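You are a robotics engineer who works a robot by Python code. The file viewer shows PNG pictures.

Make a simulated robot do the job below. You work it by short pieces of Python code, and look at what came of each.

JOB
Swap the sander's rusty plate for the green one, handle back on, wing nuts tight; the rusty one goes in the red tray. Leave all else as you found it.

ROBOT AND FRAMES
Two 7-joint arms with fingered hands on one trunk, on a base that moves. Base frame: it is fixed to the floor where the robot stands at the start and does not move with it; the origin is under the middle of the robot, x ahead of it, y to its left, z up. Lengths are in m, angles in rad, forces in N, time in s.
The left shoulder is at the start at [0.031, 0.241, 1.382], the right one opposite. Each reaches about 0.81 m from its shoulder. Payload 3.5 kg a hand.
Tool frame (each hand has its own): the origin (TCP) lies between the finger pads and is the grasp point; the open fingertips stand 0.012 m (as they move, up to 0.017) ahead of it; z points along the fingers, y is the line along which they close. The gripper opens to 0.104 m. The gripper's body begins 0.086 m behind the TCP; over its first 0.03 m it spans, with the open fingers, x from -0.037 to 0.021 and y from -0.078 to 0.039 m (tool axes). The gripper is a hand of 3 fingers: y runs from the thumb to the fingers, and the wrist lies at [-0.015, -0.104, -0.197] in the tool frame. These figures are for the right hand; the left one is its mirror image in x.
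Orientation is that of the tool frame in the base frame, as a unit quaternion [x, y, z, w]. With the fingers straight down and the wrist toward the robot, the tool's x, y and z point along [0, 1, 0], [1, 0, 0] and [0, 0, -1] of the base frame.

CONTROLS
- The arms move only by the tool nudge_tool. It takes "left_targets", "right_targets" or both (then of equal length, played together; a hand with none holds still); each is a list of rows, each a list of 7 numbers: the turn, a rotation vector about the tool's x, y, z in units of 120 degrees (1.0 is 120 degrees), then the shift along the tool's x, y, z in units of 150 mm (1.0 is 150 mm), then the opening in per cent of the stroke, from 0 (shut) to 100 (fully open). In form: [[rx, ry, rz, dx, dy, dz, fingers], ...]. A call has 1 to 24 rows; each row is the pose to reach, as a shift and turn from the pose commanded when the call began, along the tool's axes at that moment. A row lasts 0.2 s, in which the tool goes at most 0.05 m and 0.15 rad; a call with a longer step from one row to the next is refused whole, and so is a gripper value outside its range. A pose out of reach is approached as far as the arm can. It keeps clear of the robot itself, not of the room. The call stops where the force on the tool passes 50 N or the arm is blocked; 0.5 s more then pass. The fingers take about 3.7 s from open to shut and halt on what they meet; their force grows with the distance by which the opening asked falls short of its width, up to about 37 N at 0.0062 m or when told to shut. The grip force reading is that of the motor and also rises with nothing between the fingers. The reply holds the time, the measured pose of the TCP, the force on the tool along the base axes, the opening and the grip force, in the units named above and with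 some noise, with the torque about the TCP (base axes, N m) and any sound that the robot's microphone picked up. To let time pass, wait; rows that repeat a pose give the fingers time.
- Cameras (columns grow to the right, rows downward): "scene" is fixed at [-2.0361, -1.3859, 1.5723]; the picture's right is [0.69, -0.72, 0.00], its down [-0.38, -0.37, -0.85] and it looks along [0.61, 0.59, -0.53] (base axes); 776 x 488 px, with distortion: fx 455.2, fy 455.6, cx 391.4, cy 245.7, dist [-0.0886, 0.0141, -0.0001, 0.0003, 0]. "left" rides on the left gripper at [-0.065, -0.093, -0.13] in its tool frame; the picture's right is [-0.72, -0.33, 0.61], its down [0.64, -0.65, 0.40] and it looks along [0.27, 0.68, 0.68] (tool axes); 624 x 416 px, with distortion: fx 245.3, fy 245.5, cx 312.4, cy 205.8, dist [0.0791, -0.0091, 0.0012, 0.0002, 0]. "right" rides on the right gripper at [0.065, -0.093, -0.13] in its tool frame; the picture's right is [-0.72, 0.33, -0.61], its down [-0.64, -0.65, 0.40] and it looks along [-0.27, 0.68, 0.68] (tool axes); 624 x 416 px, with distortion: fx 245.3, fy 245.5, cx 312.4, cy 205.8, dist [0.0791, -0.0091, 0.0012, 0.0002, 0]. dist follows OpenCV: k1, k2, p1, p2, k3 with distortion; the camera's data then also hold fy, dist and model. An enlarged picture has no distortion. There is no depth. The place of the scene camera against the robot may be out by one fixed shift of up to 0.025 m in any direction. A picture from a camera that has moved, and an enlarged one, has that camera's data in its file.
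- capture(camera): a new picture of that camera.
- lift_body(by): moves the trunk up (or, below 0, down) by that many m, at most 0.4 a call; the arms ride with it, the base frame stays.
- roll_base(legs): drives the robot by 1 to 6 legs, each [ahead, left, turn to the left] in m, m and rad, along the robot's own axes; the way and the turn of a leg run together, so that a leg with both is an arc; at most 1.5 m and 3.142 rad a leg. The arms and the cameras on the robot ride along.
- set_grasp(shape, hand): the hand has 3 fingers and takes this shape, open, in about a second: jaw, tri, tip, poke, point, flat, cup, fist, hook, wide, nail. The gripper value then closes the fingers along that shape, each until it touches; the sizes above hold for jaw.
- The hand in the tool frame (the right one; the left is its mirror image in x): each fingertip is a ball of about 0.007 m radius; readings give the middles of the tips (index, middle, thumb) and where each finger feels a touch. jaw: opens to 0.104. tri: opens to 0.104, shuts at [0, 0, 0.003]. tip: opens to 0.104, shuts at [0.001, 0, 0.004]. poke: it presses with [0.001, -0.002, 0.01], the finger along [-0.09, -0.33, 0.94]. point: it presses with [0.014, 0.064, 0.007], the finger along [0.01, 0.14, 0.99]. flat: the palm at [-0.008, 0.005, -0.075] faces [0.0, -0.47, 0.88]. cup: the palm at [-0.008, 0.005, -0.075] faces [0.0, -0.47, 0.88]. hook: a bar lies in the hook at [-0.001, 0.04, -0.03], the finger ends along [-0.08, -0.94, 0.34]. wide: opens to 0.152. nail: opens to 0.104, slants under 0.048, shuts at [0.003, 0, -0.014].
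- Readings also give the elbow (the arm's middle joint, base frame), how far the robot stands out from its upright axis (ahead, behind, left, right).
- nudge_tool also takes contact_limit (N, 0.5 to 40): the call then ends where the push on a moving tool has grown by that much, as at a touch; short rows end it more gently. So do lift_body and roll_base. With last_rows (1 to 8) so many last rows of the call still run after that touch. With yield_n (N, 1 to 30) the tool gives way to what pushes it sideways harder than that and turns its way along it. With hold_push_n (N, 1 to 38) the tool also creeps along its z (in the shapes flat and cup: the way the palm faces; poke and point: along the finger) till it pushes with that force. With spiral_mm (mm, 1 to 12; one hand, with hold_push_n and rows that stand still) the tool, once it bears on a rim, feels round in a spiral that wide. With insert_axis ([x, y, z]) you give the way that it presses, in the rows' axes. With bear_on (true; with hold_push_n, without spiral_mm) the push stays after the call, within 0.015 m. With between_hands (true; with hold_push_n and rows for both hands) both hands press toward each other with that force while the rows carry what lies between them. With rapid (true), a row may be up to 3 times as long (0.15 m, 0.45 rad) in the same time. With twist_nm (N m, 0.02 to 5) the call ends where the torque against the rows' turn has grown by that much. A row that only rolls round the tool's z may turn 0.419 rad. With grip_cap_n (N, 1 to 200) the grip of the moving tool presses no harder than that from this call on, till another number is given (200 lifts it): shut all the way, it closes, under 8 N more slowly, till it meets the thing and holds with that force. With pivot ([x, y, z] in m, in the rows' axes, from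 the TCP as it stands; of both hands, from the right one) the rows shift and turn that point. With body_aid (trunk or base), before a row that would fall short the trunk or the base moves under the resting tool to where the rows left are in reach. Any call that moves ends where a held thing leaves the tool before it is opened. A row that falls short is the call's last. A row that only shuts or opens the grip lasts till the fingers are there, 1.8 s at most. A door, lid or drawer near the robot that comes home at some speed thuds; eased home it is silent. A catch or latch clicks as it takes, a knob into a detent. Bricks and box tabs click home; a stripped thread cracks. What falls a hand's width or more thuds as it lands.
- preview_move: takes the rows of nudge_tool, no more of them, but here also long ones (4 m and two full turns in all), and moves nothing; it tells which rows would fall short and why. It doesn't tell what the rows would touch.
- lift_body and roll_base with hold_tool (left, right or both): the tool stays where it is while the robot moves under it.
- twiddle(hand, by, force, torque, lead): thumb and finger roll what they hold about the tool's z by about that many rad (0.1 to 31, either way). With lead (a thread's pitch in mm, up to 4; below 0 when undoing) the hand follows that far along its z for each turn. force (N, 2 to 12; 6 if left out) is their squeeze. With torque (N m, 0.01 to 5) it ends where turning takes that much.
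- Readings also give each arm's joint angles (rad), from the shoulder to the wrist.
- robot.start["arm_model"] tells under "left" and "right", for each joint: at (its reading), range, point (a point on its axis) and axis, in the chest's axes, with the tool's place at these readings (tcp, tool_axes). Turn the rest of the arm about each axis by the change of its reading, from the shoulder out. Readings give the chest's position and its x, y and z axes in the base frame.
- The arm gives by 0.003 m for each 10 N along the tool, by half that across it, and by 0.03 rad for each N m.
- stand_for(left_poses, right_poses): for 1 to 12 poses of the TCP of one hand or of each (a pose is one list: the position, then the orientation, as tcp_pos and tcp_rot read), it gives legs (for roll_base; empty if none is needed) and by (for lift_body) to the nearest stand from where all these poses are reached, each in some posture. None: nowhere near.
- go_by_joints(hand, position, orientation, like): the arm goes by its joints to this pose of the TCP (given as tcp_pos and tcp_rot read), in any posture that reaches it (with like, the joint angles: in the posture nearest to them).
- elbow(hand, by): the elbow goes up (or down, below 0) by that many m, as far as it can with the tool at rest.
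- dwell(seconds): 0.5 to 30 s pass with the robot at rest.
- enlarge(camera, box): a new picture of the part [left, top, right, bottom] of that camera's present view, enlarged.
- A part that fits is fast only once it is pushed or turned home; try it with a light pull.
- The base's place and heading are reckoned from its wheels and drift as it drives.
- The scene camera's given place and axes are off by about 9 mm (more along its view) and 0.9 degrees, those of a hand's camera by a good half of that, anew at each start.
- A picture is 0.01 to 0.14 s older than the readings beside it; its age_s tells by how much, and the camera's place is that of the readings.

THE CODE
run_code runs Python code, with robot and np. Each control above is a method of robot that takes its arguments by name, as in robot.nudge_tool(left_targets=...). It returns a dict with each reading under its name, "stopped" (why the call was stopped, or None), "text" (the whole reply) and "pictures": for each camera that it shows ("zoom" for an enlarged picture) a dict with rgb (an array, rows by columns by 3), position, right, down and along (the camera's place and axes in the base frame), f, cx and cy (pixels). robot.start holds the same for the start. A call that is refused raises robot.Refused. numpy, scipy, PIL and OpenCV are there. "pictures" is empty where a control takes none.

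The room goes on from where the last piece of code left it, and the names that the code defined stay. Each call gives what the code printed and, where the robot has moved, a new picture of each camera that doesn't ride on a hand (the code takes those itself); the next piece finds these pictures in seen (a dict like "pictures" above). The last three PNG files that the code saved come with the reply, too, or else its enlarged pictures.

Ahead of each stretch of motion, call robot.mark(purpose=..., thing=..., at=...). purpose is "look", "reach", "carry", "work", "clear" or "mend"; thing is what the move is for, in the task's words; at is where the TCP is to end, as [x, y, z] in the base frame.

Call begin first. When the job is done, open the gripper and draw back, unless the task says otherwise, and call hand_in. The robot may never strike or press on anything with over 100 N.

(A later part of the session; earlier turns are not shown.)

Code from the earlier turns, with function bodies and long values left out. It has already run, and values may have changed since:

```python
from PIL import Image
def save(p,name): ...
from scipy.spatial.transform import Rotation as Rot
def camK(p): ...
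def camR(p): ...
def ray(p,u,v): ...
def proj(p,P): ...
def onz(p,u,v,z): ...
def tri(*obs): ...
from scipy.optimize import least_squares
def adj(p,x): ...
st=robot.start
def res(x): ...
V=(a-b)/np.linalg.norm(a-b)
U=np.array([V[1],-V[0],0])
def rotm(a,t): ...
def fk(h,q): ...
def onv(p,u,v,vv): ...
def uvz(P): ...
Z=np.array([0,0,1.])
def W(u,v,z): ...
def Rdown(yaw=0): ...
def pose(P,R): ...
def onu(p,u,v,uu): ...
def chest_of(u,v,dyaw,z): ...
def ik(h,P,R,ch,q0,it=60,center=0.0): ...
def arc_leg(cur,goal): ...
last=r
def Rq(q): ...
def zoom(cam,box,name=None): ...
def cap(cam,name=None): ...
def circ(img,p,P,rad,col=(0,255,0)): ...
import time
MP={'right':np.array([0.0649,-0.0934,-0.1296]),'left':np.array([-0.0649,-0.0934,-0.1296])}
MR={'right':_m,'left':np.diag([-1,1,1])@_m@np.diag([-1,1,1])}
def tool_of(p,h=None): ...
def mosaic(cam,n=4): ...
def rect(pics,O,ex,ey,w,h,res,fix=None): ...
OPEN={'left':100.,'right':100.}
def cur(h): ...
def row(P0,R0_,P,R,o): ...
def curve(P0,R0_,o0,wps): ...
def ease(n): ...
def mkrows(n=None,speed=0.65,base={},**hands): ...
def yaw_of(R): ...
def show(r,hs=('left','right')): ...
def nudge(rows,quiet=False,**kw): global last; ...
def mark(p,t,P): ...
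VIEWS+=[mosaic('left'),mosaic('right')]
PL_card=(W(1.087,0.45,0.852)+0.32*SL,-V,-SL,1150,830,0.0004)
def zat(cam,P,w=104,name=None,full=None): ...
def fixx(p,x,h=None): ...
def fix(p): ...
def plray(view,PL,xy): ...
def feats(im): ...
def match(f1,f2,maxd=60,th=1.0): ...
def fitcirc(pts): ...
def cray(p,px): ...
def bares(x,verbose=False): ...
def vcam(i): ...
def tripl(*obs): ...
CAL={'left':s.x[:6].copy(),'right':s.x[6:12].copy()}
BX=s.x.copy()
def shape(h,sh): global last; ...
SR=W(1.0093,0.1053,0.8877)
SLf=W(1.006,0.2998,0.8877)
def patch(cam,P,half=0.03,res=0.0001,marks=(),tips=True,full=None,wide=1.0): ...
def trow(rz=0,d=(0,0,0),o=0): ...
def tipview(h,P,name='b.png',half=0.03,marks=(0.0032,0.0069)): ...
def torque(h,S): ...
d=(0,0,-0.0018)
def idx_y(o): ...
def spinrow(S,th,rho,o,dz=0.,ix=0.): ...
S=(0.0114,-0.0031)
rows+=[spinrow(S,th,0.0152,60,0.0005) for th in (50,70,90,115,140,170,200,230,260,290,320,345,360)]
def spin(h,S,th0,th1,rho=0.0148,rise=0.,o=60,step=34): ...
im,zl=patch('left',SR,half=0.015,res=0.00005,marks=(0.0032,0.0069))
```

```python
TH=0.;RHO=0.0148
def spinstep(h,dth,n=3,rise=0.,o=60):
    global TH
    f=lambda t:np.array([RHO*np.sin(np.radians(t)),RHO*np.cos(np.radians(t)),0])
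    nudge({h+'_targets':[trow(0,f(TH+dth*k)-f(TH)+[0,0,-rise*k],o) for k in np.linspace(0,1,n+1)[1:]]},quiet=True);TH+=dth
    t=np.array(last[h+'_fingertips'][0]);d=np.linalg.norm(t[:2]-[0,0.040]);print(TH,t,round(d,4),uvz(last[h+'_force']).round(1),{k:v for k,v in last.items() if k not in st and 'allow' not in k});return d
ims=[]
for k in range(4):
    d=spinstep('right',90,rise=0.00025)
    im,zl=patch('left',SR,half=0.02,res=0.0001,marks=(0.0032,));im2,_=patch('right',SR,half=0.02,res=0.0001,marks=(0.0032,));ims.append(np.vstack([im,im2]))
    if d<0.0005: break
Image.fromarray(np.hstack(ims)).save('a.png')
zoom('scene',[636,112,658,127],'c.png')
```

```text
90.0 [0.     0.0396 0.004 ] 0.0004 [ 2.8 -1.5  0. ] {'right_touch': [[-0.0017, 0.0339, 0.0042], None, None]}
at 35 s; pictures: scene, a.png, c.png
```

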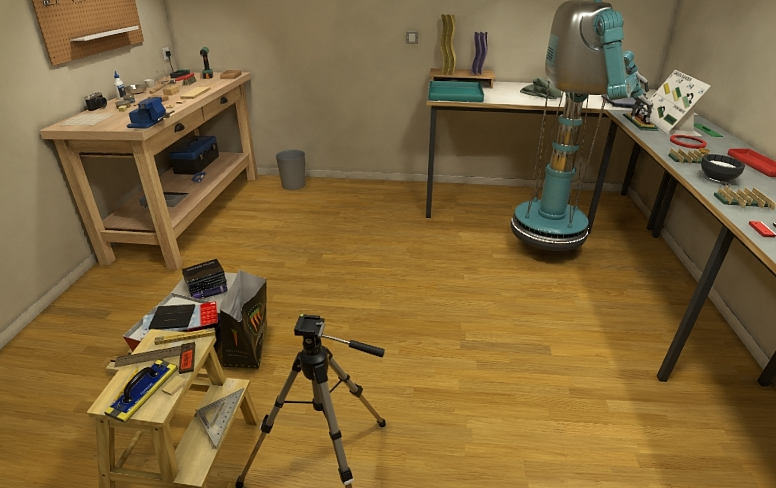

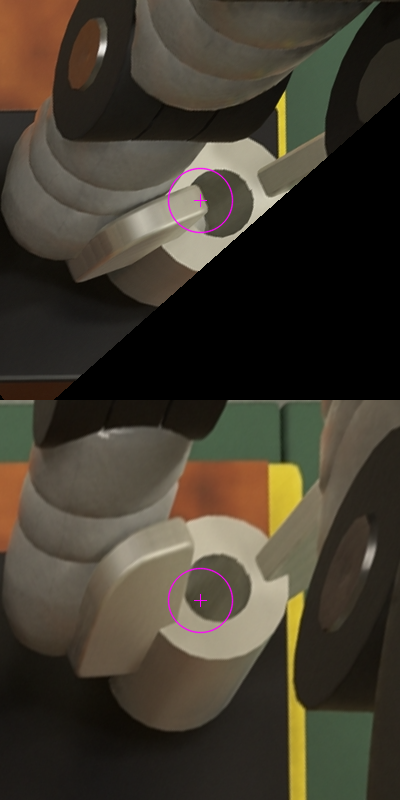

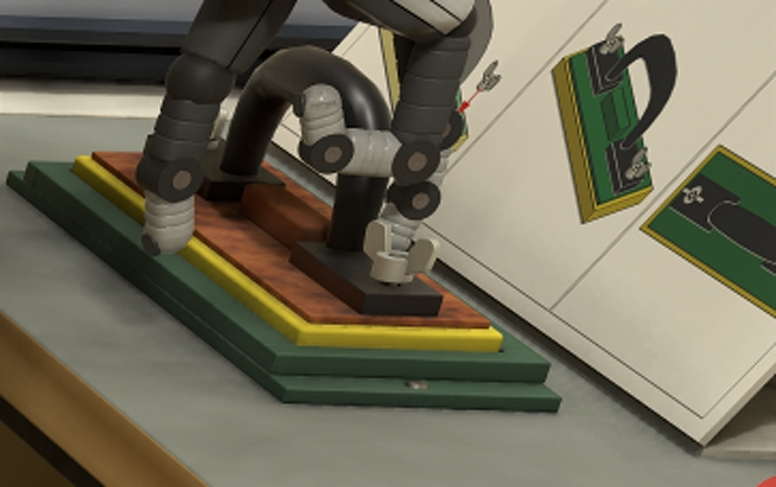

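```python
ims=[]
for dth in (85,85,90,90):
    d=spinstep('right',dth,rise=0.00025)
    im,zl=patch('left',SR,half=0.02,res=0.0001,marks=(0.0032,));im2,_=patch('right',SR,half=0.02,res=0.0001,marks=(0.0032,));ims.append(np.vstack([im,im2]))
    if 'right_touch' not in last or (d<0.0005 and np.linalg.norm(last['right_force'][:2])<1.3): break
Image.fromarray(np.hstack(ims)).save('a.png')
zoom('scene',[636,112,658,127],'c.png')
```

```text
175.0 [0.0009 0.0351 0.0046] 0.005 [0.4 3.1 0.2] {'right_touch': [[-0.0039, 0.0415, 0.0025], None, None]}
260.0 [-0.0006  0.0368  0.0036] 0.0033 [-2.7 -0.3  0.4] {'right_touch': [[0.0018, 0.0467, -0.0052], None, None]}
350.0 [-0.0009  0.0413  0.003 ] 0.0016 [ 0.  -1.4  0.8] {'right_touch': [[0.005, 0.0406, -0.0012], None, None]}
440.0 [-0.0002  0.0402  0.0038] 0.0003 [ 2.2 -0.7 -0.1] {'right_touch': [[0.0003, 0.0355, 0.0037], None, None]}
at 40 s; pictures: scene, a.png, c.png
```

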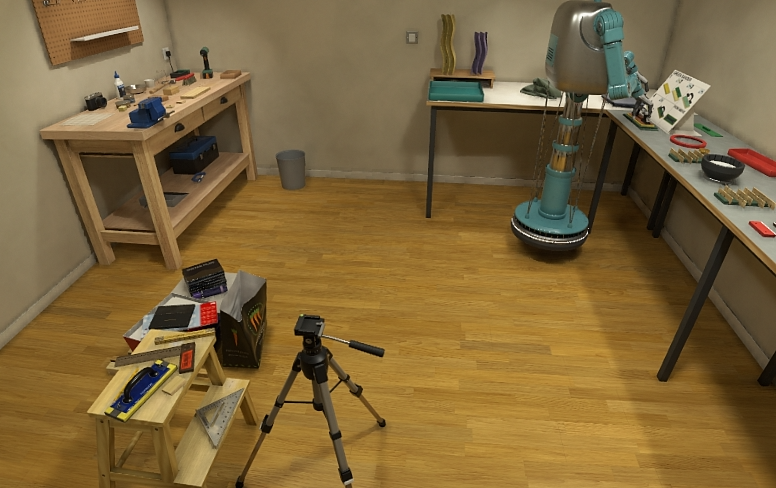

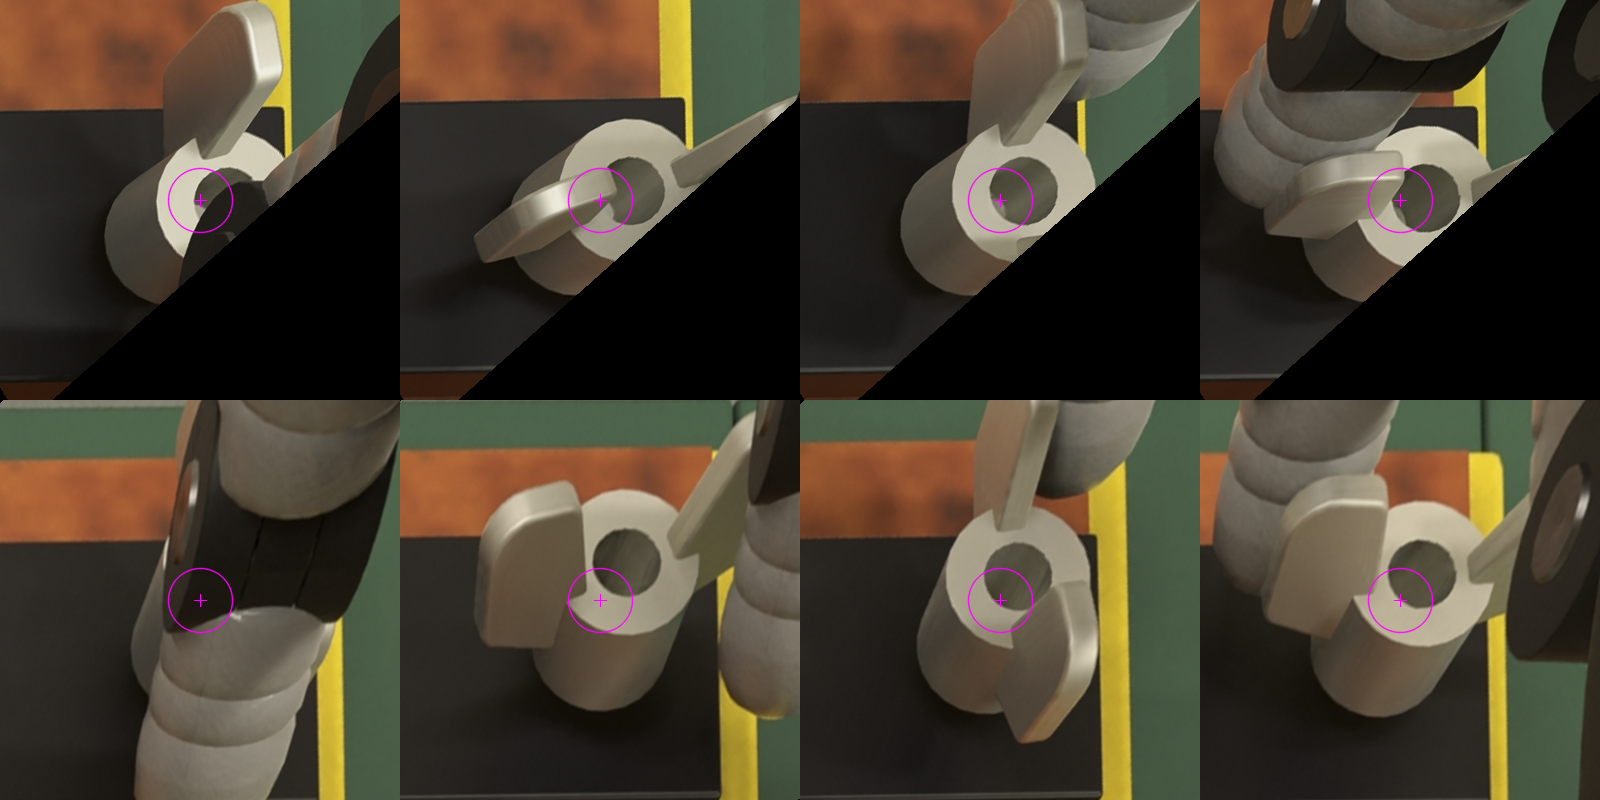

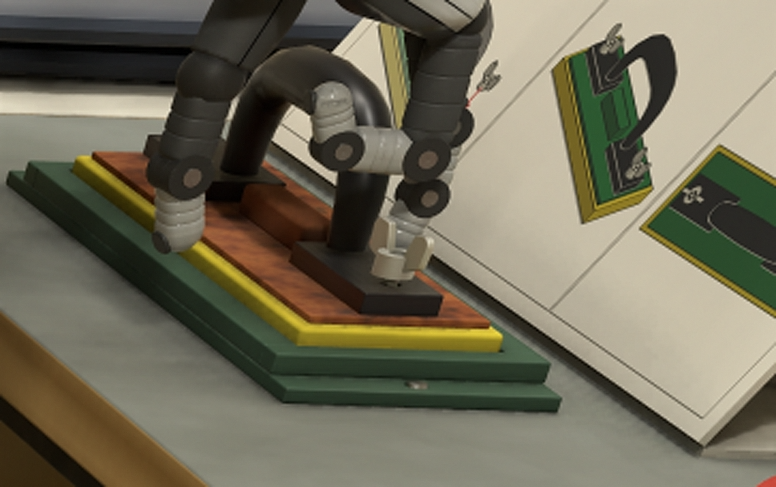

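```python
pl=BX[12:15];n_=np.cross(PL_card[2],PL_card[1]);O_=PL_card[0]+PL_card[5]*(PL_card[3]*PL_card[1]+PL_card[4]*PL_card[2])/2+n_*pl[0];n_=n_+pl[1]*PL_card[1]+pl[2]*PL_card[2];n_/=np.linalg.norm(n_)
ex=-V+(V@n_)*n_;ex/=np.linalg.norm(ex);ey=np.cross(ex,n_);ey*=np.sign(ey@PL_card[2])
PLC=(O_-0.0004*(575*ex+415*ey),ex,ey,1150,830,0.0004)
def plpt(PL,xy): return PL[0]+PL[5]*(xy[:,:1]*PL[1]+xy[:,1:]*PL[2])
REF=[feats(rect(VIEWS[i],*PLC,fix=lambda p,i=i:adj(fixx(p,CAL[p['cam']]),BX[19+6*i:25+6*i]))) for i in range(4)]
COR={}
def key(p): return (p['cam'],)+tuple(np.round(p['position'],4))+tuple(np.round(p['along'],4))
def fix0(p): return fixx(p,CAL[p['cam']])
def fix(p): return adj(fix0(p),COR.get(key(p),np.zeros(6)))
DRIFT=np.zeros(3);LOG=[]
def locate(cam,verbose=True,maxd=70):
    full=cap(cam)
    if key(full) in COR: return full
    f=fix0(full);g=np.array([(x,y) for x in range(60,1100,40) for y in range(60,800,40)],float);Pg=plpt(PLC,g)
    Q=(Pg-f['position'])@camR(f);ok=Q[:,2]>0.45*np.linalg.norm(Q,axis=1)
    if ok.sum()<5: print('no card');return full
    px=proj(f,Pg[ok]);px=px[(px[:,0]>0)&(px[:,0]<624)&(px[:,1]>0)&(px[:,1]<416)]
    tiles=sorted({(int(x//156),int(y//104)) for x,y in px})
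    pics=[zoom(cam,[156*i,104*j,156*(i+1),104*(j+1)]) for i,j in tiles]
    A=[];B=[]
    try:
        fs=feats(rect(pics,*PLC,fix=fix0))
        for r_ in REF:
            m=match(fs,r_,maxd=maxd)
            if m is not None and len(m[0])>=10: A.append(m[0]);B.append(m[1])
    except Exception as e: pass
    if not A: print(cam,'no match');return full
    A=plpt(PLC,np.vstack(A));B=plpt(PLC,np.vstack(B));w=A-f['position']
    def rs(x):
        o=f['position']+x[3:];ww=w@Rot.from_rotvec(x[:3]).as_matrix().T;X=o+ww*(((O_-o)@n_)/(ww@n_))[:,None]
        return np.r_[(X-B)@ex/0.0002,(X-B)@ey/0.0002,x[:3]/0.004,x[3:]/0.01]
    s=least_squares(rs,np.zeros(6),loss='soft_l1',x_scale=0.001);COR[key(full)]=s.x
    sd=np.sqrt(np.diag(np.linalg.inv(s.jac.T@s.jac)))
    T,R=ttool(full);LOG.append((cam,T,R,last,full))
    if verbose: print(cam,'n',len(A),'cor',s.x[:3],uvz(s.x[3:]),'sd',sd[:3].max().round(4),'true tcp',uvz(T),'yaw %.2f'%np.degrees(yaw_of(R)),'z',uvz(R[:,2]),'read',uvz(last[cam+'_tcp_pos']))
    return full
def ttool(p):
    q=fix(p);h=p['cam'];R=camR(q)@MR[h].T@Rot.from_rotvec(CAL[h][:3]).as_matrix().T;return q['position']-R@(MP[h]+CAL[h][3:]),R
t0=time.time();fr=locate('right');fl=locate('left');print(time.time()-t0)
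im,zl=patch('left',SR+0.0035*Z,half=0.02,res=0.00007,marks=(0.0033,0.007));im2,_=patch('right',SR+0.0035*Z,half=0.02,res=0.00007,marks=(0.0033,0.007));im3,_=patch('left',SLf,half=0.02,res=0.00007,marks=(0.0033,0.007))
Image.fromarray(np.hstack([im,im2,im3])).save('a.png')
```

```text
right n 355 cor [-0.0005  0.0012 -0.002 ] [-0.0004  0.0007  0.0007] sd 0.0007 true tcp [0.9725 0.1188 0.8977] yaw 0.96 z [ 0.0024  0.0053 -1.    ] read [0.9735 0.1189 0.898 ]
left n 438 cor [-0.0006  0.0009  0.001 ] [ 0.0004 -0.0006 -0.0008] sd 0.0004 true tcp [1.0023 0.3183 0.9745] yaw 0.08 z [-0.0013 -0.     -1.    ] read [1.0014 0.3184 0.9738]
9.307652950286865
at 40 s; pictures: a.png
```

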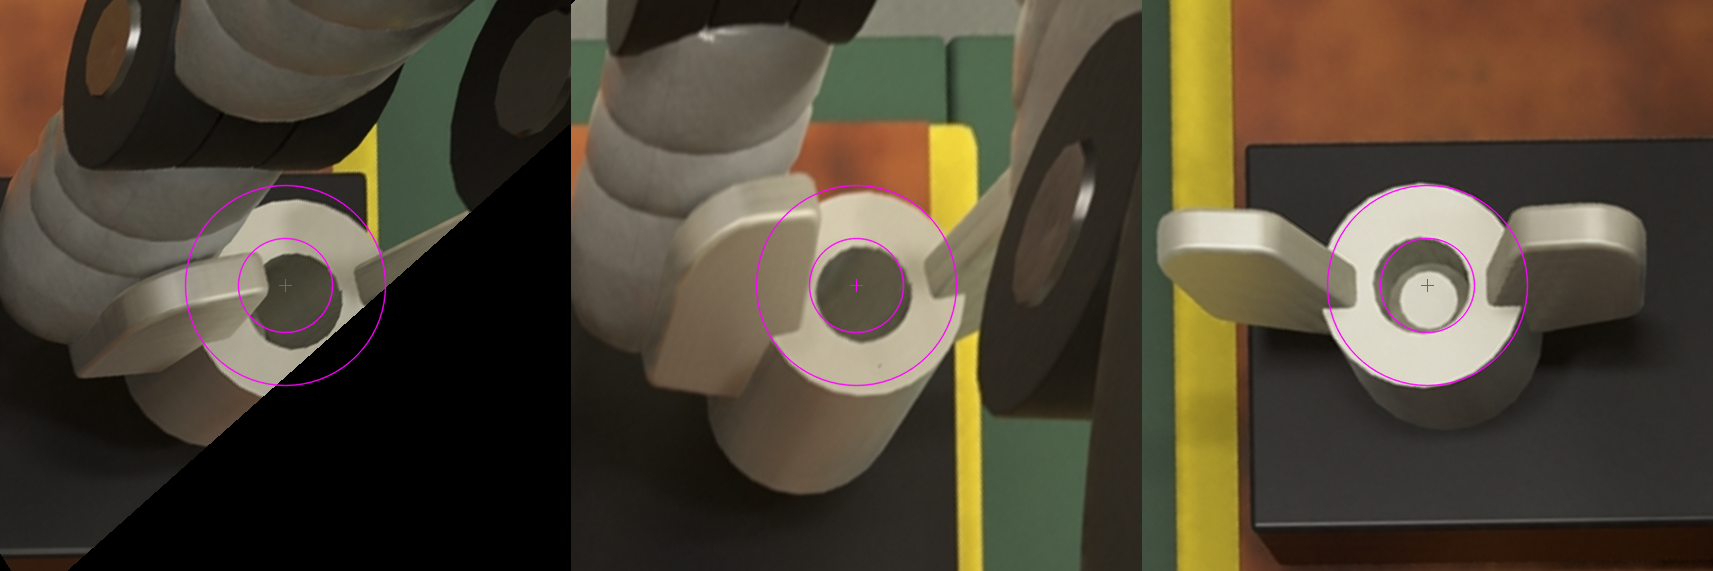

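```python
SR=W(1.0083,0.1053,0.8885);SLf=W(1.0059,0.3001,0.8885)
def true(h): return ttool(locate(h,False))
PC={'right':np.array([0.001,-0.001,0]),'left':np.array([-0.001,-0.001,0])}
def at(S,z): return np.array([S[0],S[1],z])
def rd(deg): return Rdown(np.radians(deg))
def pol(th,rho): return rho*(np.cos(np.radians(th))*U+np.sin(np.radians(th))*V)
B0=true('right');rows=[]
for k in ease(9):
    o=60-35*k;R=rd(1-36*k);iy=np.interp(o,[25,60],[0.015,0.040])
    rows.append(row(*B0,at(SR,0.8977-0.0035*k)+pol(80-115*k,0.0162)-R@[0.001,iy,0],R,o))
mark('reach','right wing nut',at(SR,0.8942))
nudge({'right_targets':rows})
locate('right');z=tipview('right',SR+0.0035*Z)
zoom('scene',[636,112,658,127],'c.png')
```

```text
t 42.1 stopped None {'right_touch': [[0.001, 0.0131, 0.0004], None, [0.0051, -0.013, 0.0009]], "right joints allow a turn about the tool's z of": [0.175, -3.142]} base [0.4683, -0.3854, -0.905] chest [0.4778, -0.3981, 1.3822]
  right [1.0068 0.1022 0.8923] yaw -34.8 z [-0.007 -0.002 -1.   ] F [ 0.4 -2.6 -1.1] M [0.01 0.03 0.02] w 0.0269 g 3.1 
    tips [[0.0006, 0.0179, 0.0033], [-0.0086, -0.0034, -0.053], [-0.002, -0.0148, 0.0011]] q [0.367, -0.03, -0.948, 1.395, -0.389, -1.604, 1.522] elb [ 0.75 -0.07  1.11]
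right n 222 cor [ 0.0023  0.0031 -0.0009] [-0.0002  0.0011 -0.001 ] sd 0.0007 true tcp [1.0071 0.1018 0.8914] yaw -34.79 z [-0.0088 -0.0057 -0.9999] read [1.0068 0.1022 0.8923]
cam tcp [1.0079 0.1008 0.8924] tips [array([1.023 , 0.0911, 0.8891]), array([0.9946, 0.1076, 0.8913])]
at 42 s; pictures: scene, b.png, c.png
```

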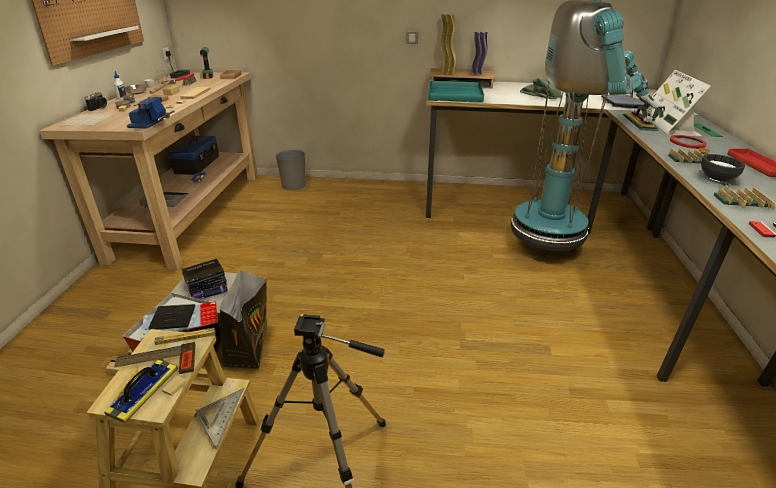

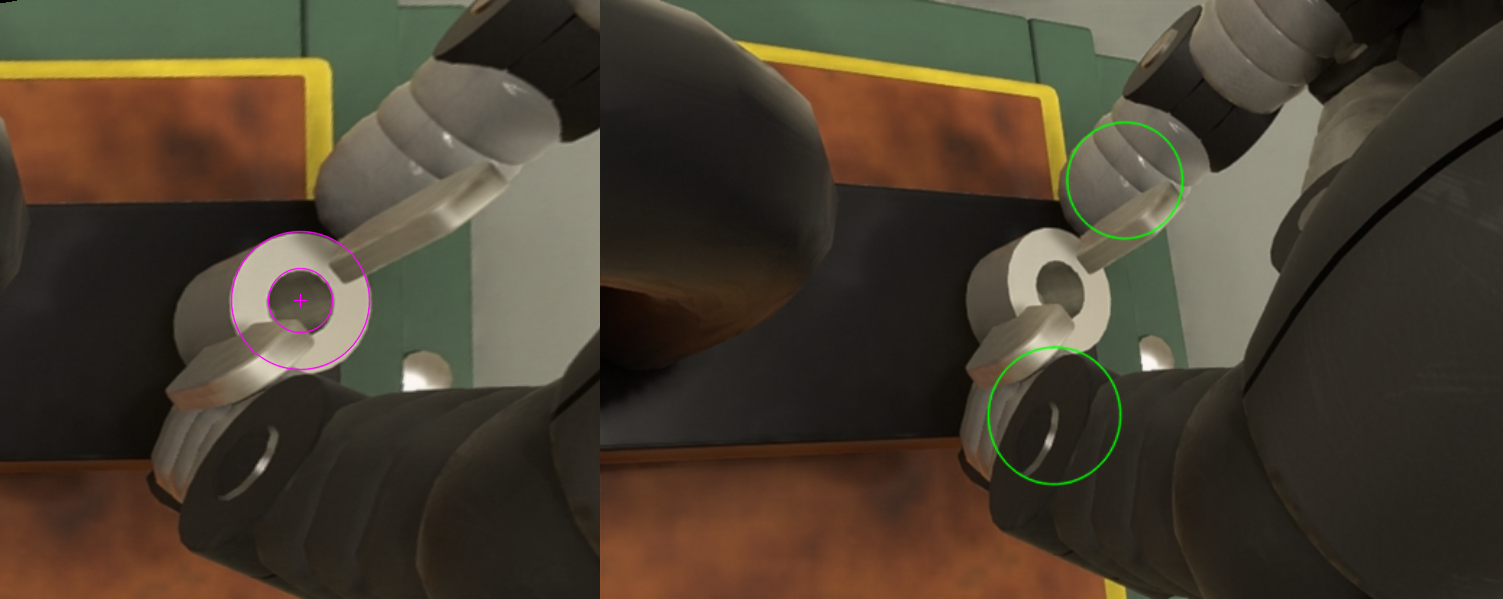

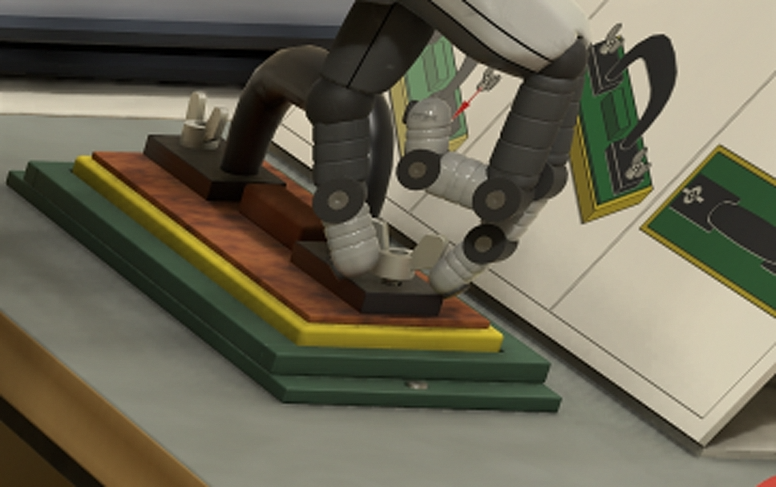

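```python
B0=true('right');R=rd(-15);T=at(SR,0.8938)-R@PC['right']
mark('work','right wing nut',at(SR,0.895))
rows=mkrows(n=3,base={'right':B0},right=[(T,R,24)]);rows['right_targets']+=[row(*B0,T,R,0)]*2
nudge(rows,grip_cap_n=10)
locate('right');z=tipview('right',SR+0.0035*Z)
zoom('scene',[636,112,658,127],'c.png')
```

```text
t 43.2 stopped stopped in row 3 (right hand): the held thing left the tool; the commanded pose is now the measured one {"right joints allow a turn about the tool's z of": [0.524, -2.793], 'stopped in row 3 (right hand)': 'the held thing left the tool; the commanded pose is now the measured one'} base [0.4683, -0.3854, -0.905] chest [0.4781, -0.3976, 1.3823]
  right [1.009  0.1057 0.8961] yaw -15.0 z [ 0.005  0.002 -1.   ] F [-0.5  0.4  0. ] M [ 0.02 -0.01 -0.03] w 0.023 g 0.0 
    tips [[0.0005, 0.0187, 0.0039], [-0.0089, -0.0041, -0.0486], [0.0006, -0.0211, 0.0031]] q [0.379, 0.115, -1.021, 1.539, -0.267, -1.438, 1.302] elb [ 0.75 -0.11  1.11]
right n 278 cor [-0.0001  0.0012 -0.0018] [0.0007 0.0021 0.0014] sd 0.0007 true tcp [1.0091 0.1056 0.8958] yaw -15.11 z [ 0.0042  0.0017 -1.    ] read [1.009  0.1057 0.8961]
cam tcp [1.0086 0.1038 0.8943] tips [array([1.0268, 0.0994, 0.8905]), array([0.9884, 0.1098, 0.8911])]
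at 43 s; pictures: scene, b.png, c.png
```

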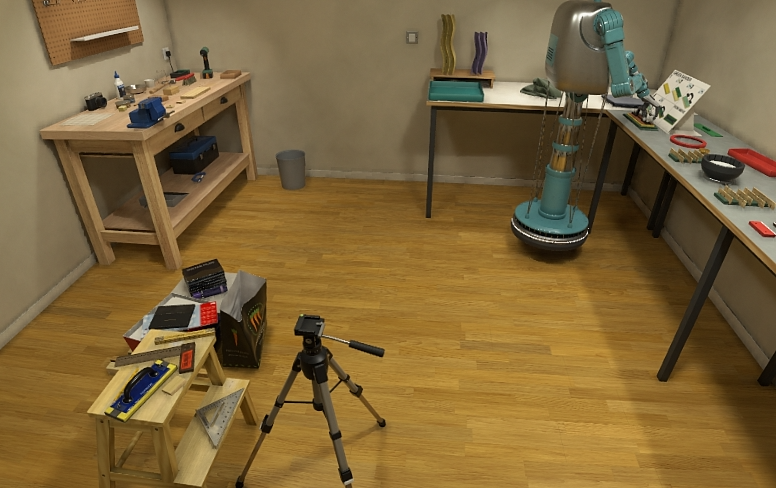

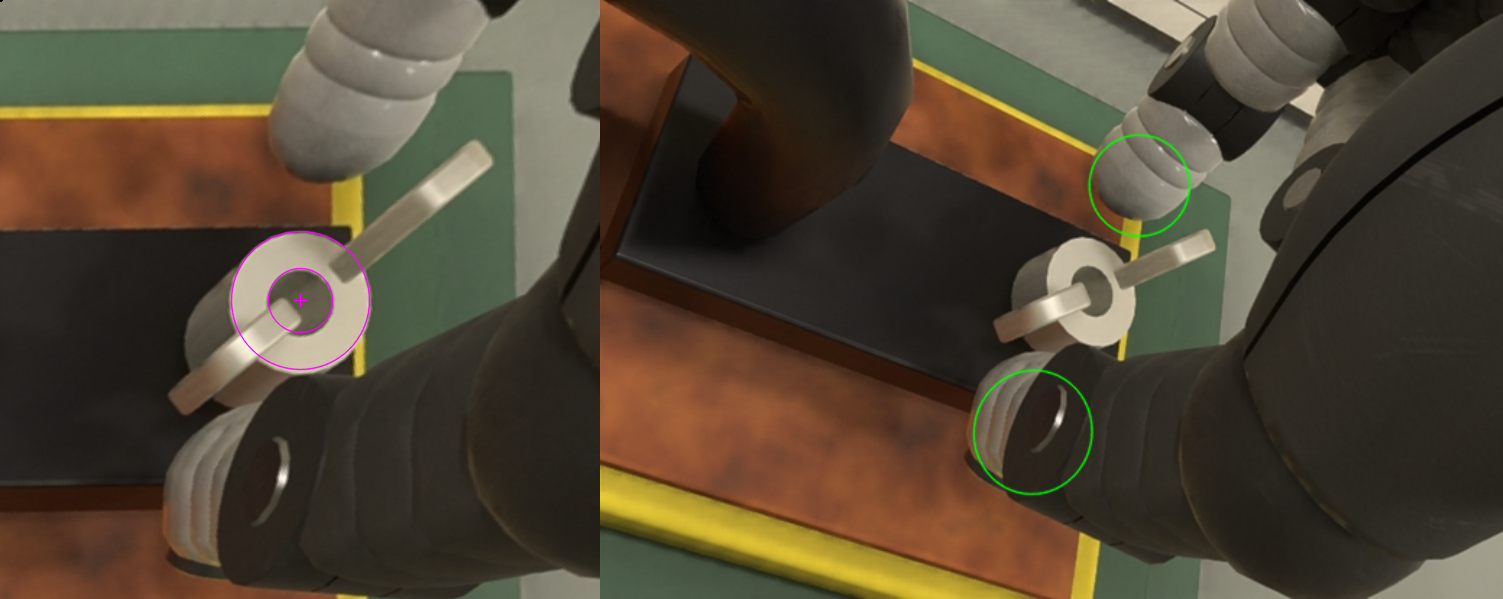

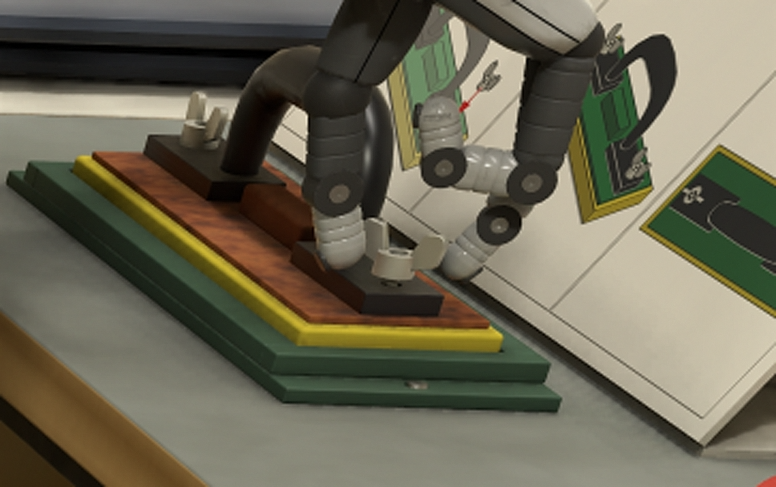

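```python
B0=true('right');R=rd(-4);T=at(SR,0.894)-R@PC['right'];OPEN['right']=23
rows=mkrows(n=2,base={'right':B0},right=[(T,R,20)]);rows['right_targets']+=[row(*B0,T,R,0)]*2
nudge(rows,grip_cap_n=10)
locate('right');z=tipview('right',SR+0.0035*Z)
zoom('scene',[636,112,658,127],'c.png')
```

```text
t 45.8 stopped None {'left_mean force': [-0.27, -0.28, 0.24], 'right_mean force': [-2.38, -1.01, 0.02], 'right_touch': [[0.0022, 0.0055, 0.0044], None, [0.0021, -0.0081, 0.0038]], "right joints allow a turn about the tool's z of": [0.698, -2.618]} base [0.4683, -0.3854, -0.905] chest [0.4777, -0.3979, 1.3823]
  right [1.009  0.1034 0.8938] yaw -4.2 z [ 0.007  0.002 -1.   ] F [ 0.1 -2.8  0.2] M [-0.01 -0.04  0.  ] w 0.0075 g 9.6 
    tips [[0.0013, 0.0097, 0.0034], [-0.0098, -0.0032, -0.0555], [-0.0013, -0.0133, 0.0037]] q [0.393, 0.192, -1.045, 1.588, -0.185, -1.328, 1.168] elb [ 0.75 -0.14  1.1 ]
right n 292 cor [-0.002   0.0006 -0.0005] [0.     0.0006 0.    ] sd 0.0009 true tcp [1.0091 0.103  0.8941] yaw -4.27 z [ 0.0053 -0.0019 -1.    ] read [1.009  0.1034 0.8938]
cam tcp [1.009  0.1027 0.8939] tips [array([1.0187, 0.1032, 0.8905]), array([0.9956, 0.1023, 0.8901])]
at 46 s; pictures: scene, b.png, c.png
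```

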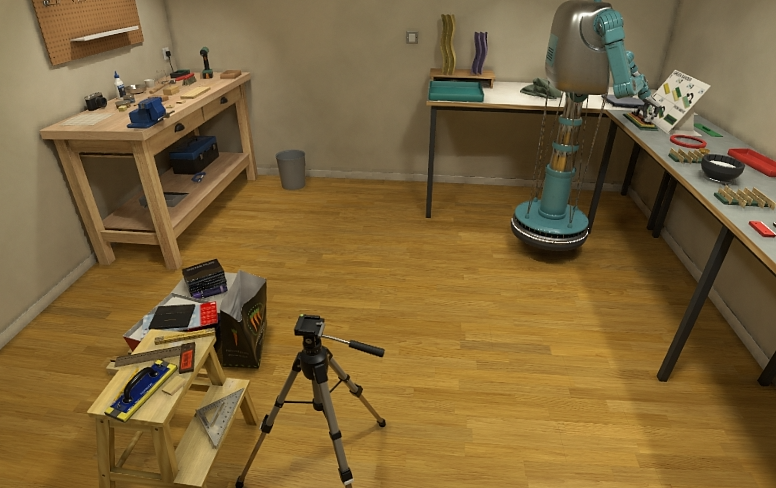

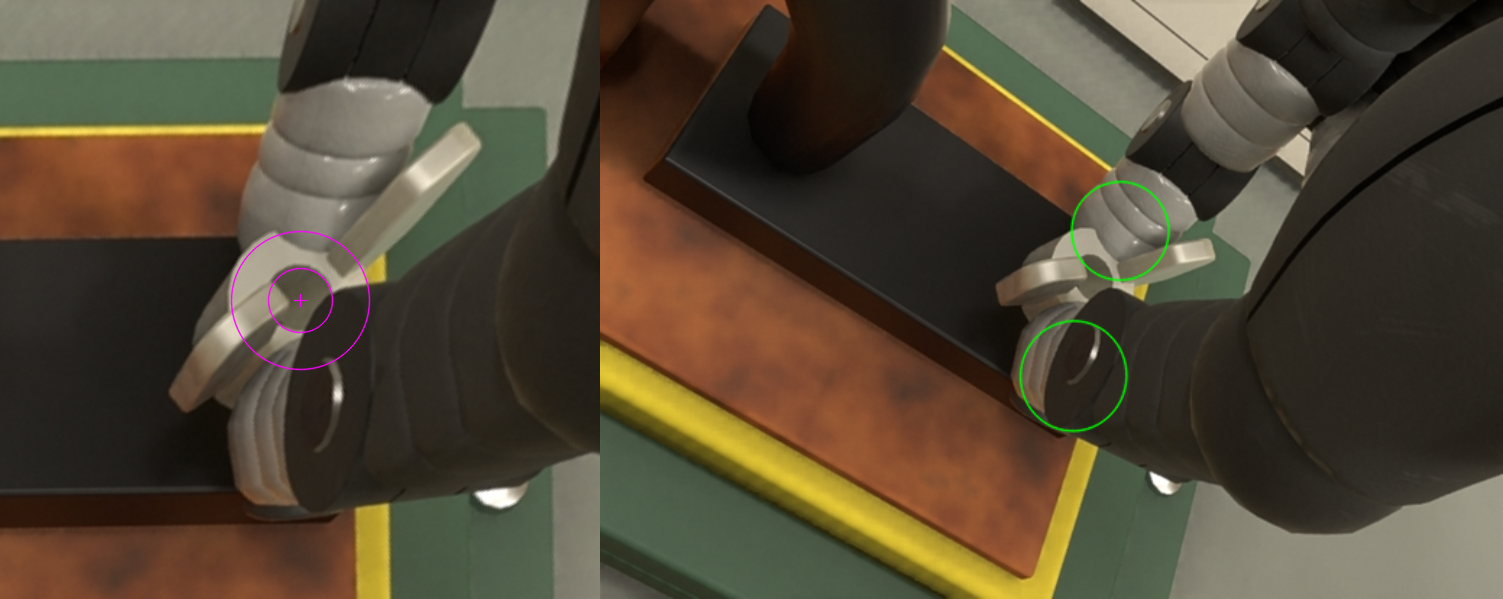

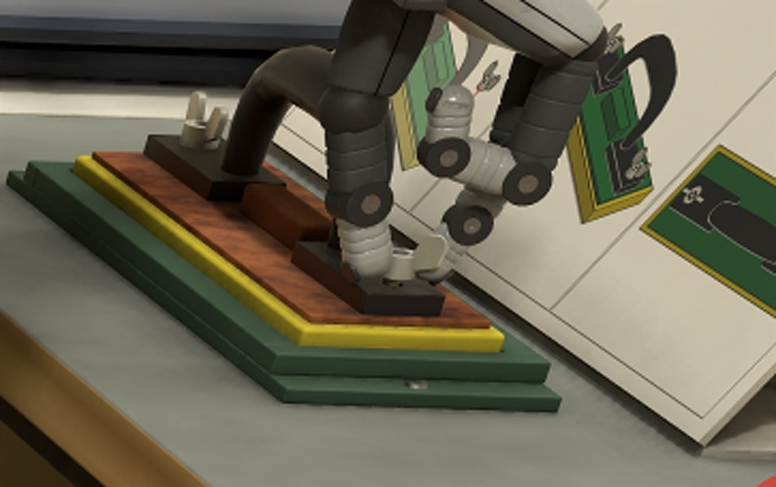

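```python
rows=[trow(-65*k,(0.001*min(1,3*k),0,-0.0015*k),0) for k in ease(6)];rows+=[rows[-1]]*2
nudge({'right_targets':rows},pivot=[0.001,-0.001,0.],twist_nm=0.3)
locate('right');z=tipview('right',SR+0.0038*Z)
zoom('scene',[636,112,658,127],'c.png')
locate('left');im,zl=patch('left',SR+0.0038*Z,half=0.05,res=0.0002,marks=(0.0033,0.007));save(zl,'a.png')
```

```text
t 47.5 stopped None {'left_mean force': [0.29, 0.07, 0.19], 'right_mean force': [-0.19, 0.36, -0.17], 'right_touch': [[0.0011, 0.0045, 0.0042], None, [0.0008, -0.0071, 0.0026]], "right joints allow a turn about the tool's z of": [1.745, -1.396]} base [0.4683, -0.3854, -0.905] chest [0.478, -0.3978, 1.382]
  right [1.0091 0.107  0.8951] yaw 61.0 z [ 0.003  0.005 -1.   ] F [-0.4  0.2 -0.2] M [-0.01  0.01 -0.03] w 0.0073 g 3.8 
    tips [[0.0013, 0.0097, 0.0034], [-0.0076, -0.0035, -0.0569], [0.0016, -0.0141, 0.0038]] q [0.775, 0.471, -1.389, 1.506, 0.845, -0.668, 0.007] elb [ 0.83 -0.21  1.18]
right n 184 cor [-0.0019 -0.0052 -0.0012] [-0.0009  0.0001 -0.0004] sd 0.0005 true tcp [1.0099 0.1055 0.8951] yaw 60.99 z [ 0.0085  0.0075 -0.9999] read [1.0091 0.107  0.8951]
cam tcp [1.0101 0.1051 0.8948] tips [array([1.0137, 0.1142, 0.8915]), array([1.0019, 0.0935, 0.8909])]
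left n 376 cor [-0.0014  0.0007  0.0003] [ 0.0004 -0.0005 -0.0011] sd 0.0004 true tcp [1.0022 0.3185 0.9744] yaw 0.04 z [-0.0002 -0.0004 -1.    ] read [1.0012 0.3184 0.9738]
at 48 s; pictures: scene, b.png, c.png, a.png
```

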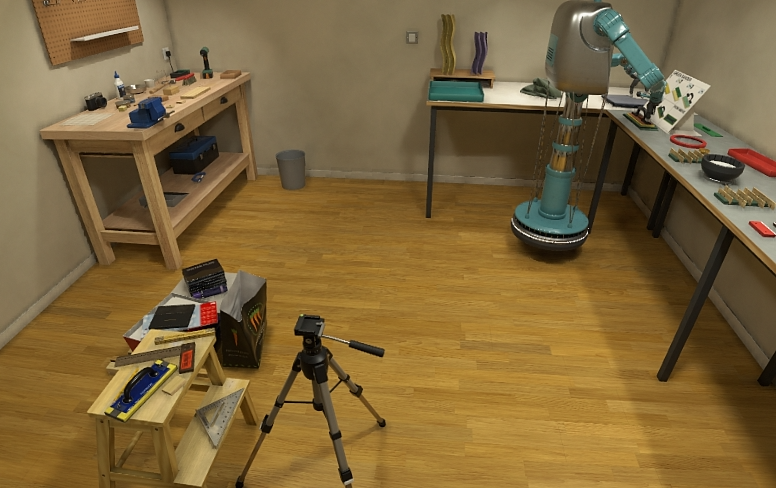

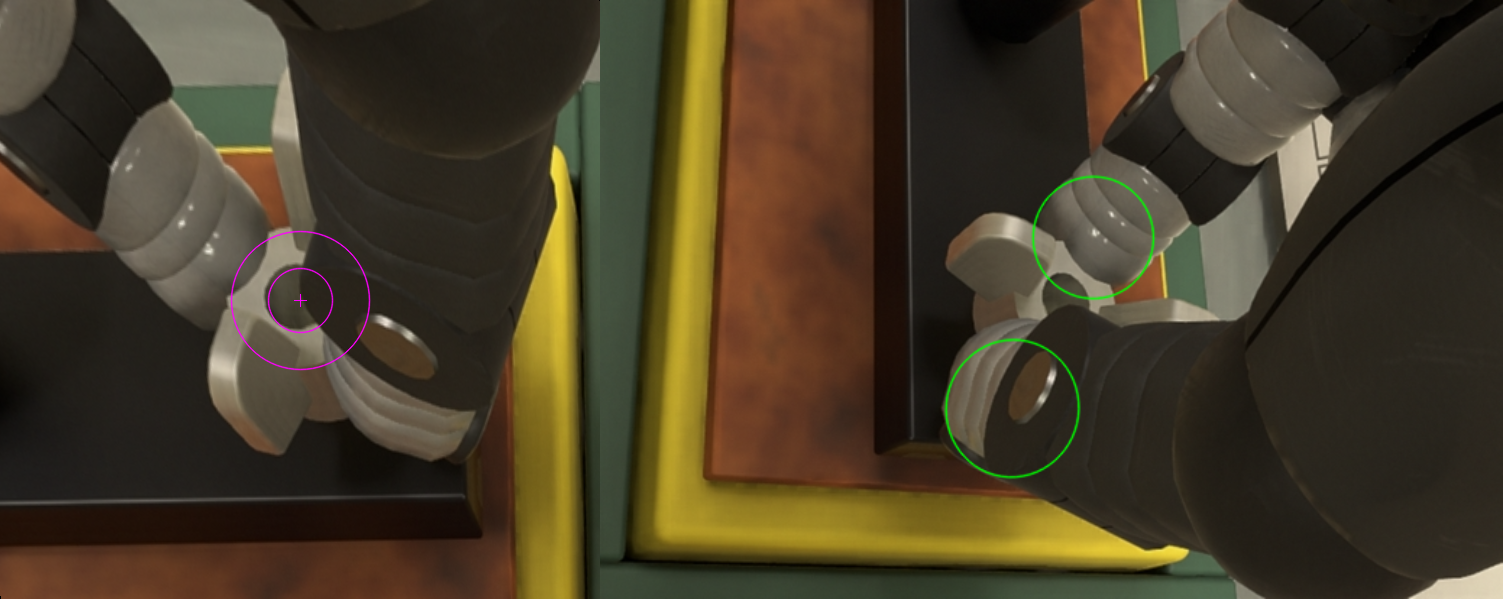

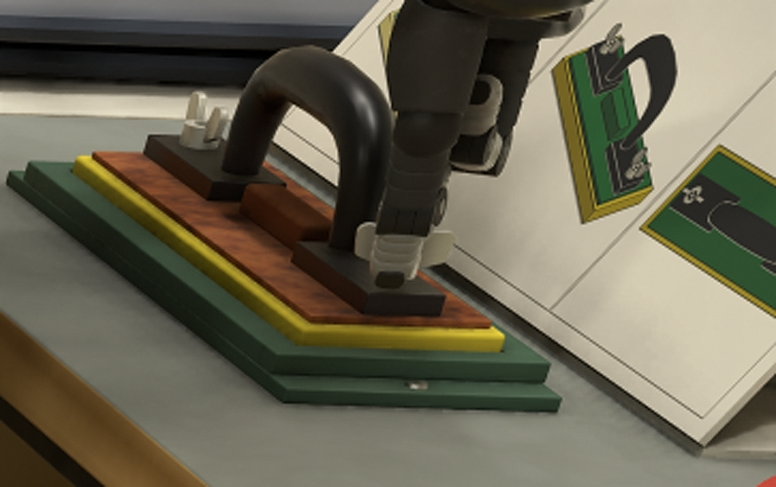

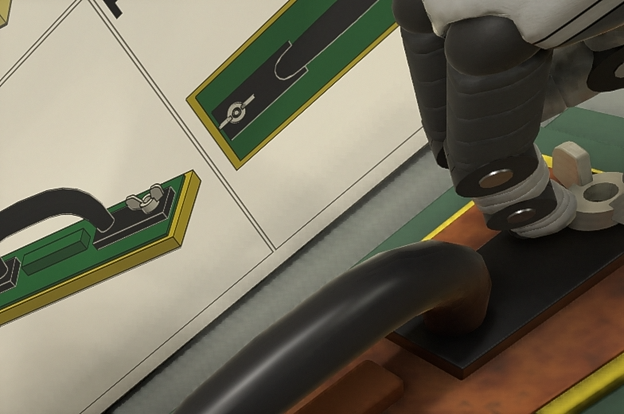

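```python
rows=[trow(0,(0,0,0),42)]+[trow(101*k,(0,0,0),42) for k in ease(7)]
nudge({'right_targets':rows},pivot=[0.001,-0.001,0.])
locate('right');z=tipview('right',SR+0.0038*Z)
```

```text
t 50.9 stopped None {"right joints allow a turn about the tool's z of": [0.175, -3.316]} base [0.4683, -0.3854, -0.905] chest [0.4778, -0.3974, 1.3821]
  right [1.0073 0.106  0.8965] yaw -40.0 z [ 0.003  0.    -1.   ] F [ 0.3  0.  -0.3] M [-0.03 -0.04 -0.02] w 0.0433 g 0.0 
    tips [[0.0, 0.0293, 0.0043], [-0.0091, -0.0043, -0.047], [-0.0006, -0.0292, 0.0025]] q [0.412, -0.044, -0.988, 1.358, -0.354, -1.663, 1.635] elb [ 0.75 -0.07  1.11]
right n 209 cor [ 0.0021  0.0031 -0.0014] [0.0016 0.0015 0.    ] sd 0.0007 true tcp [1.0087 0.1052 0.896 ] yaw -40.03 z [ 0.0011  0.0012 -1.    ] read [1.0073 0.106  0.8965]
cam tcp [1.0077 0.1038 0.896 ] tips [array([1.0302, 0.085 , 0.8917]), array([0.985 , 0.1221, 0.8934])]
at 51 s; pictures: scene, b.png
```

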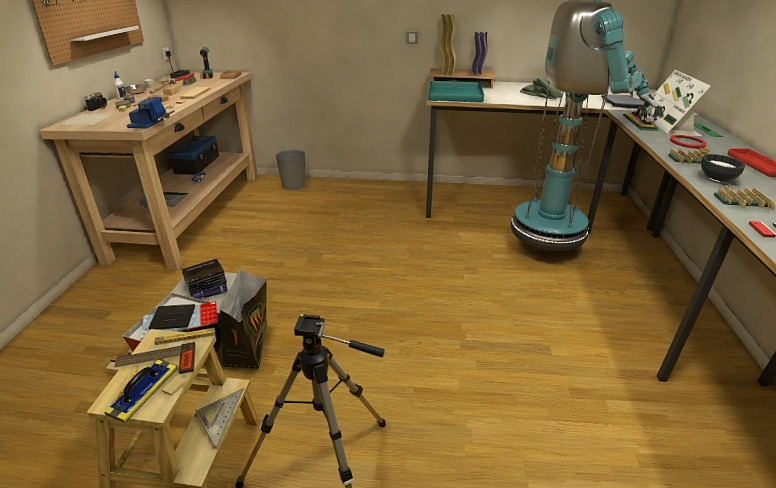

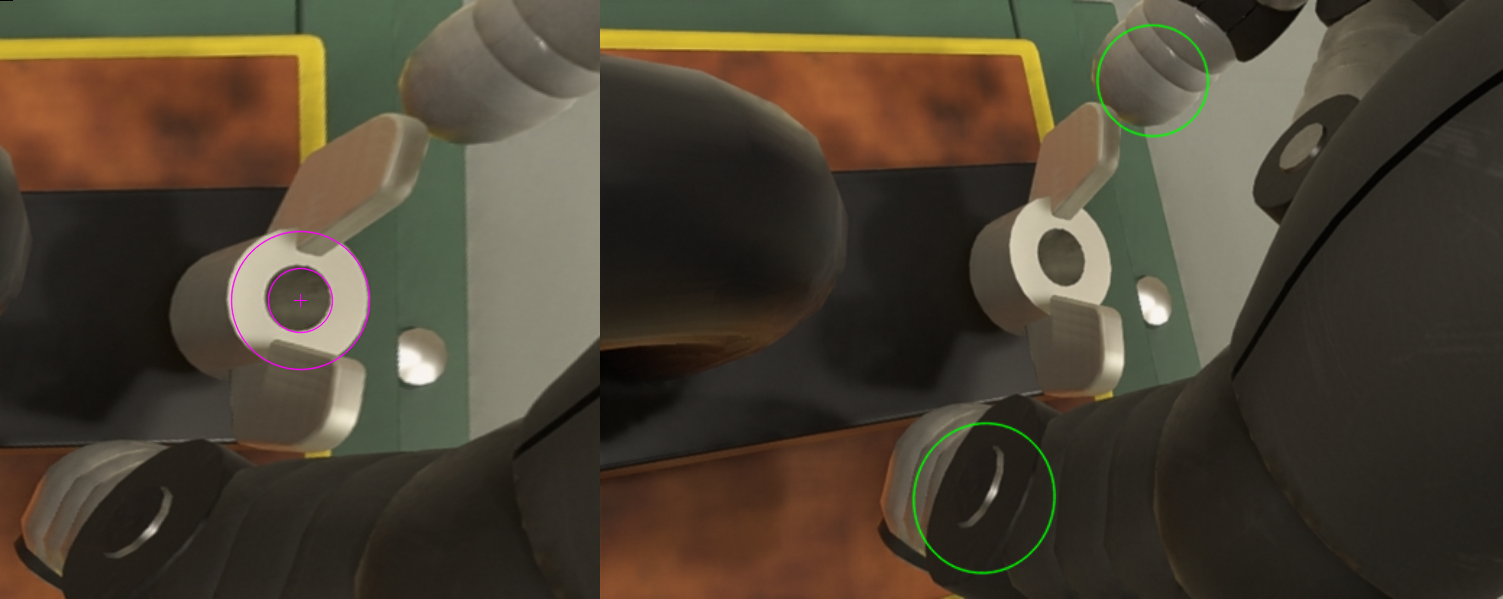

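```python
d=np.array([-0.0003,0.0003,0.0015])
nudge({'right_targets':[trow(0,d,30),trow(0,d,0),trow(0,d,0),trow(0,d,0)]},grip_cap_n=16)
z=tipview('right',SR+0.0038*Z,'a.png')
rows=[trow(-102*k,(0,0,-0.002*k**2),0) for k in ease(8)];rows+=[rows[-1]]*2
if last['stopped'] is None: nudge({'right_targets':rows},pivot=[0.0005,-0.001,0.],twist_nm=0.3)
locate('right');z=tipview('right',SR+0.0042*Z)
zoom('scene',[636,112,658,127],'c.png')
```

```text
t 54.0 stopped None {'left_mean force': [-0.03, -0.1, -0.21], 'right_mean force': [0.1, -3.82, -0.05], 'right_touch': [[0.0012, 0.0036, 0.0037], None, [0.0001, -0.0109, 0.0017]], "right joints allow a turn about the tool's z of": [0.175, -1.92]} base [0.4683, -0.3854, -0.905] chest [0.4783, -0.3986, 1.3829]
  right [1.0087 0.1047 0.8936] yaw -39.9 z [ 0.003  0.    -1.   ] F [ 2.7 -1.7  0.2] M [-0.02 -0.01 -0.01] w 0.0089 g 16.2 
    tips [[0.0006, 0.007, 0.0039], [-0.0082, -0.0028, -0.0558], [0.0016, -0.0161, 0.0024]] q [0.428, -0.031, -1.012, 1.353, -0.328, -1.663, 1.655] elb [ 0.76 -0.07  1.11]
cam tcp [1.0094 0.1022 0.8927] tips [array([1.0152, 0.0981, 0.8889]), array([0.9981, 0.1137, 0.8903])]
t 56.6 stopped None {'left_mean force': [0.11, -0.17, -0.54], 'right_mean force': [1.18, 0.43, 0.21], 'right_touch': [[0.0024, 0.0018, 0.0042], None, [-0.0002, -0.0118, 0.0033]], "right joints allow a turn about the tool's z of": [1.92, -1.396]} base [0.4683, -0.3854, -0.905] chest [0.4783, -0.3981, 1.3828]
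  right [1.0081 0.1075 0.8963] yaw 62.3 z [ 0.  0. -1.] F [ 0.5 -0.2  0.7] M [ 0.01 -0.01 -0.01] w 0.0098 g 7.7 
    tips [[0.0022, 0.0054, 0.0053], [-0.009, -0.0024, -0.0583], [0.0012, -0.0178, 0.0034]] q [0.878, 0.48, -1.532, 1.503, 0.887, -0.604, 0.07] elb [ 0.84 -0.22  1.2 ]
right n 178 cor [-0.0021 -0.0041 -0.0002] [-0.0001  0.0001 -0.0005] sd 0.0006 true tcp [1.0092 0.1049 0.8956] yaw 62.12 z [ 0.0051  0.0016 -1.    ] read [1.0081 0.1075 0.8963]
cam tcp [1.0088 0.1045 0.8956] tips [array([1.0093, 0.1103, 0.8903]), array([0.9994, 0.0893, 0.8922])]
at 57 s; pictures: scene, a.png, b.png, c.png
```

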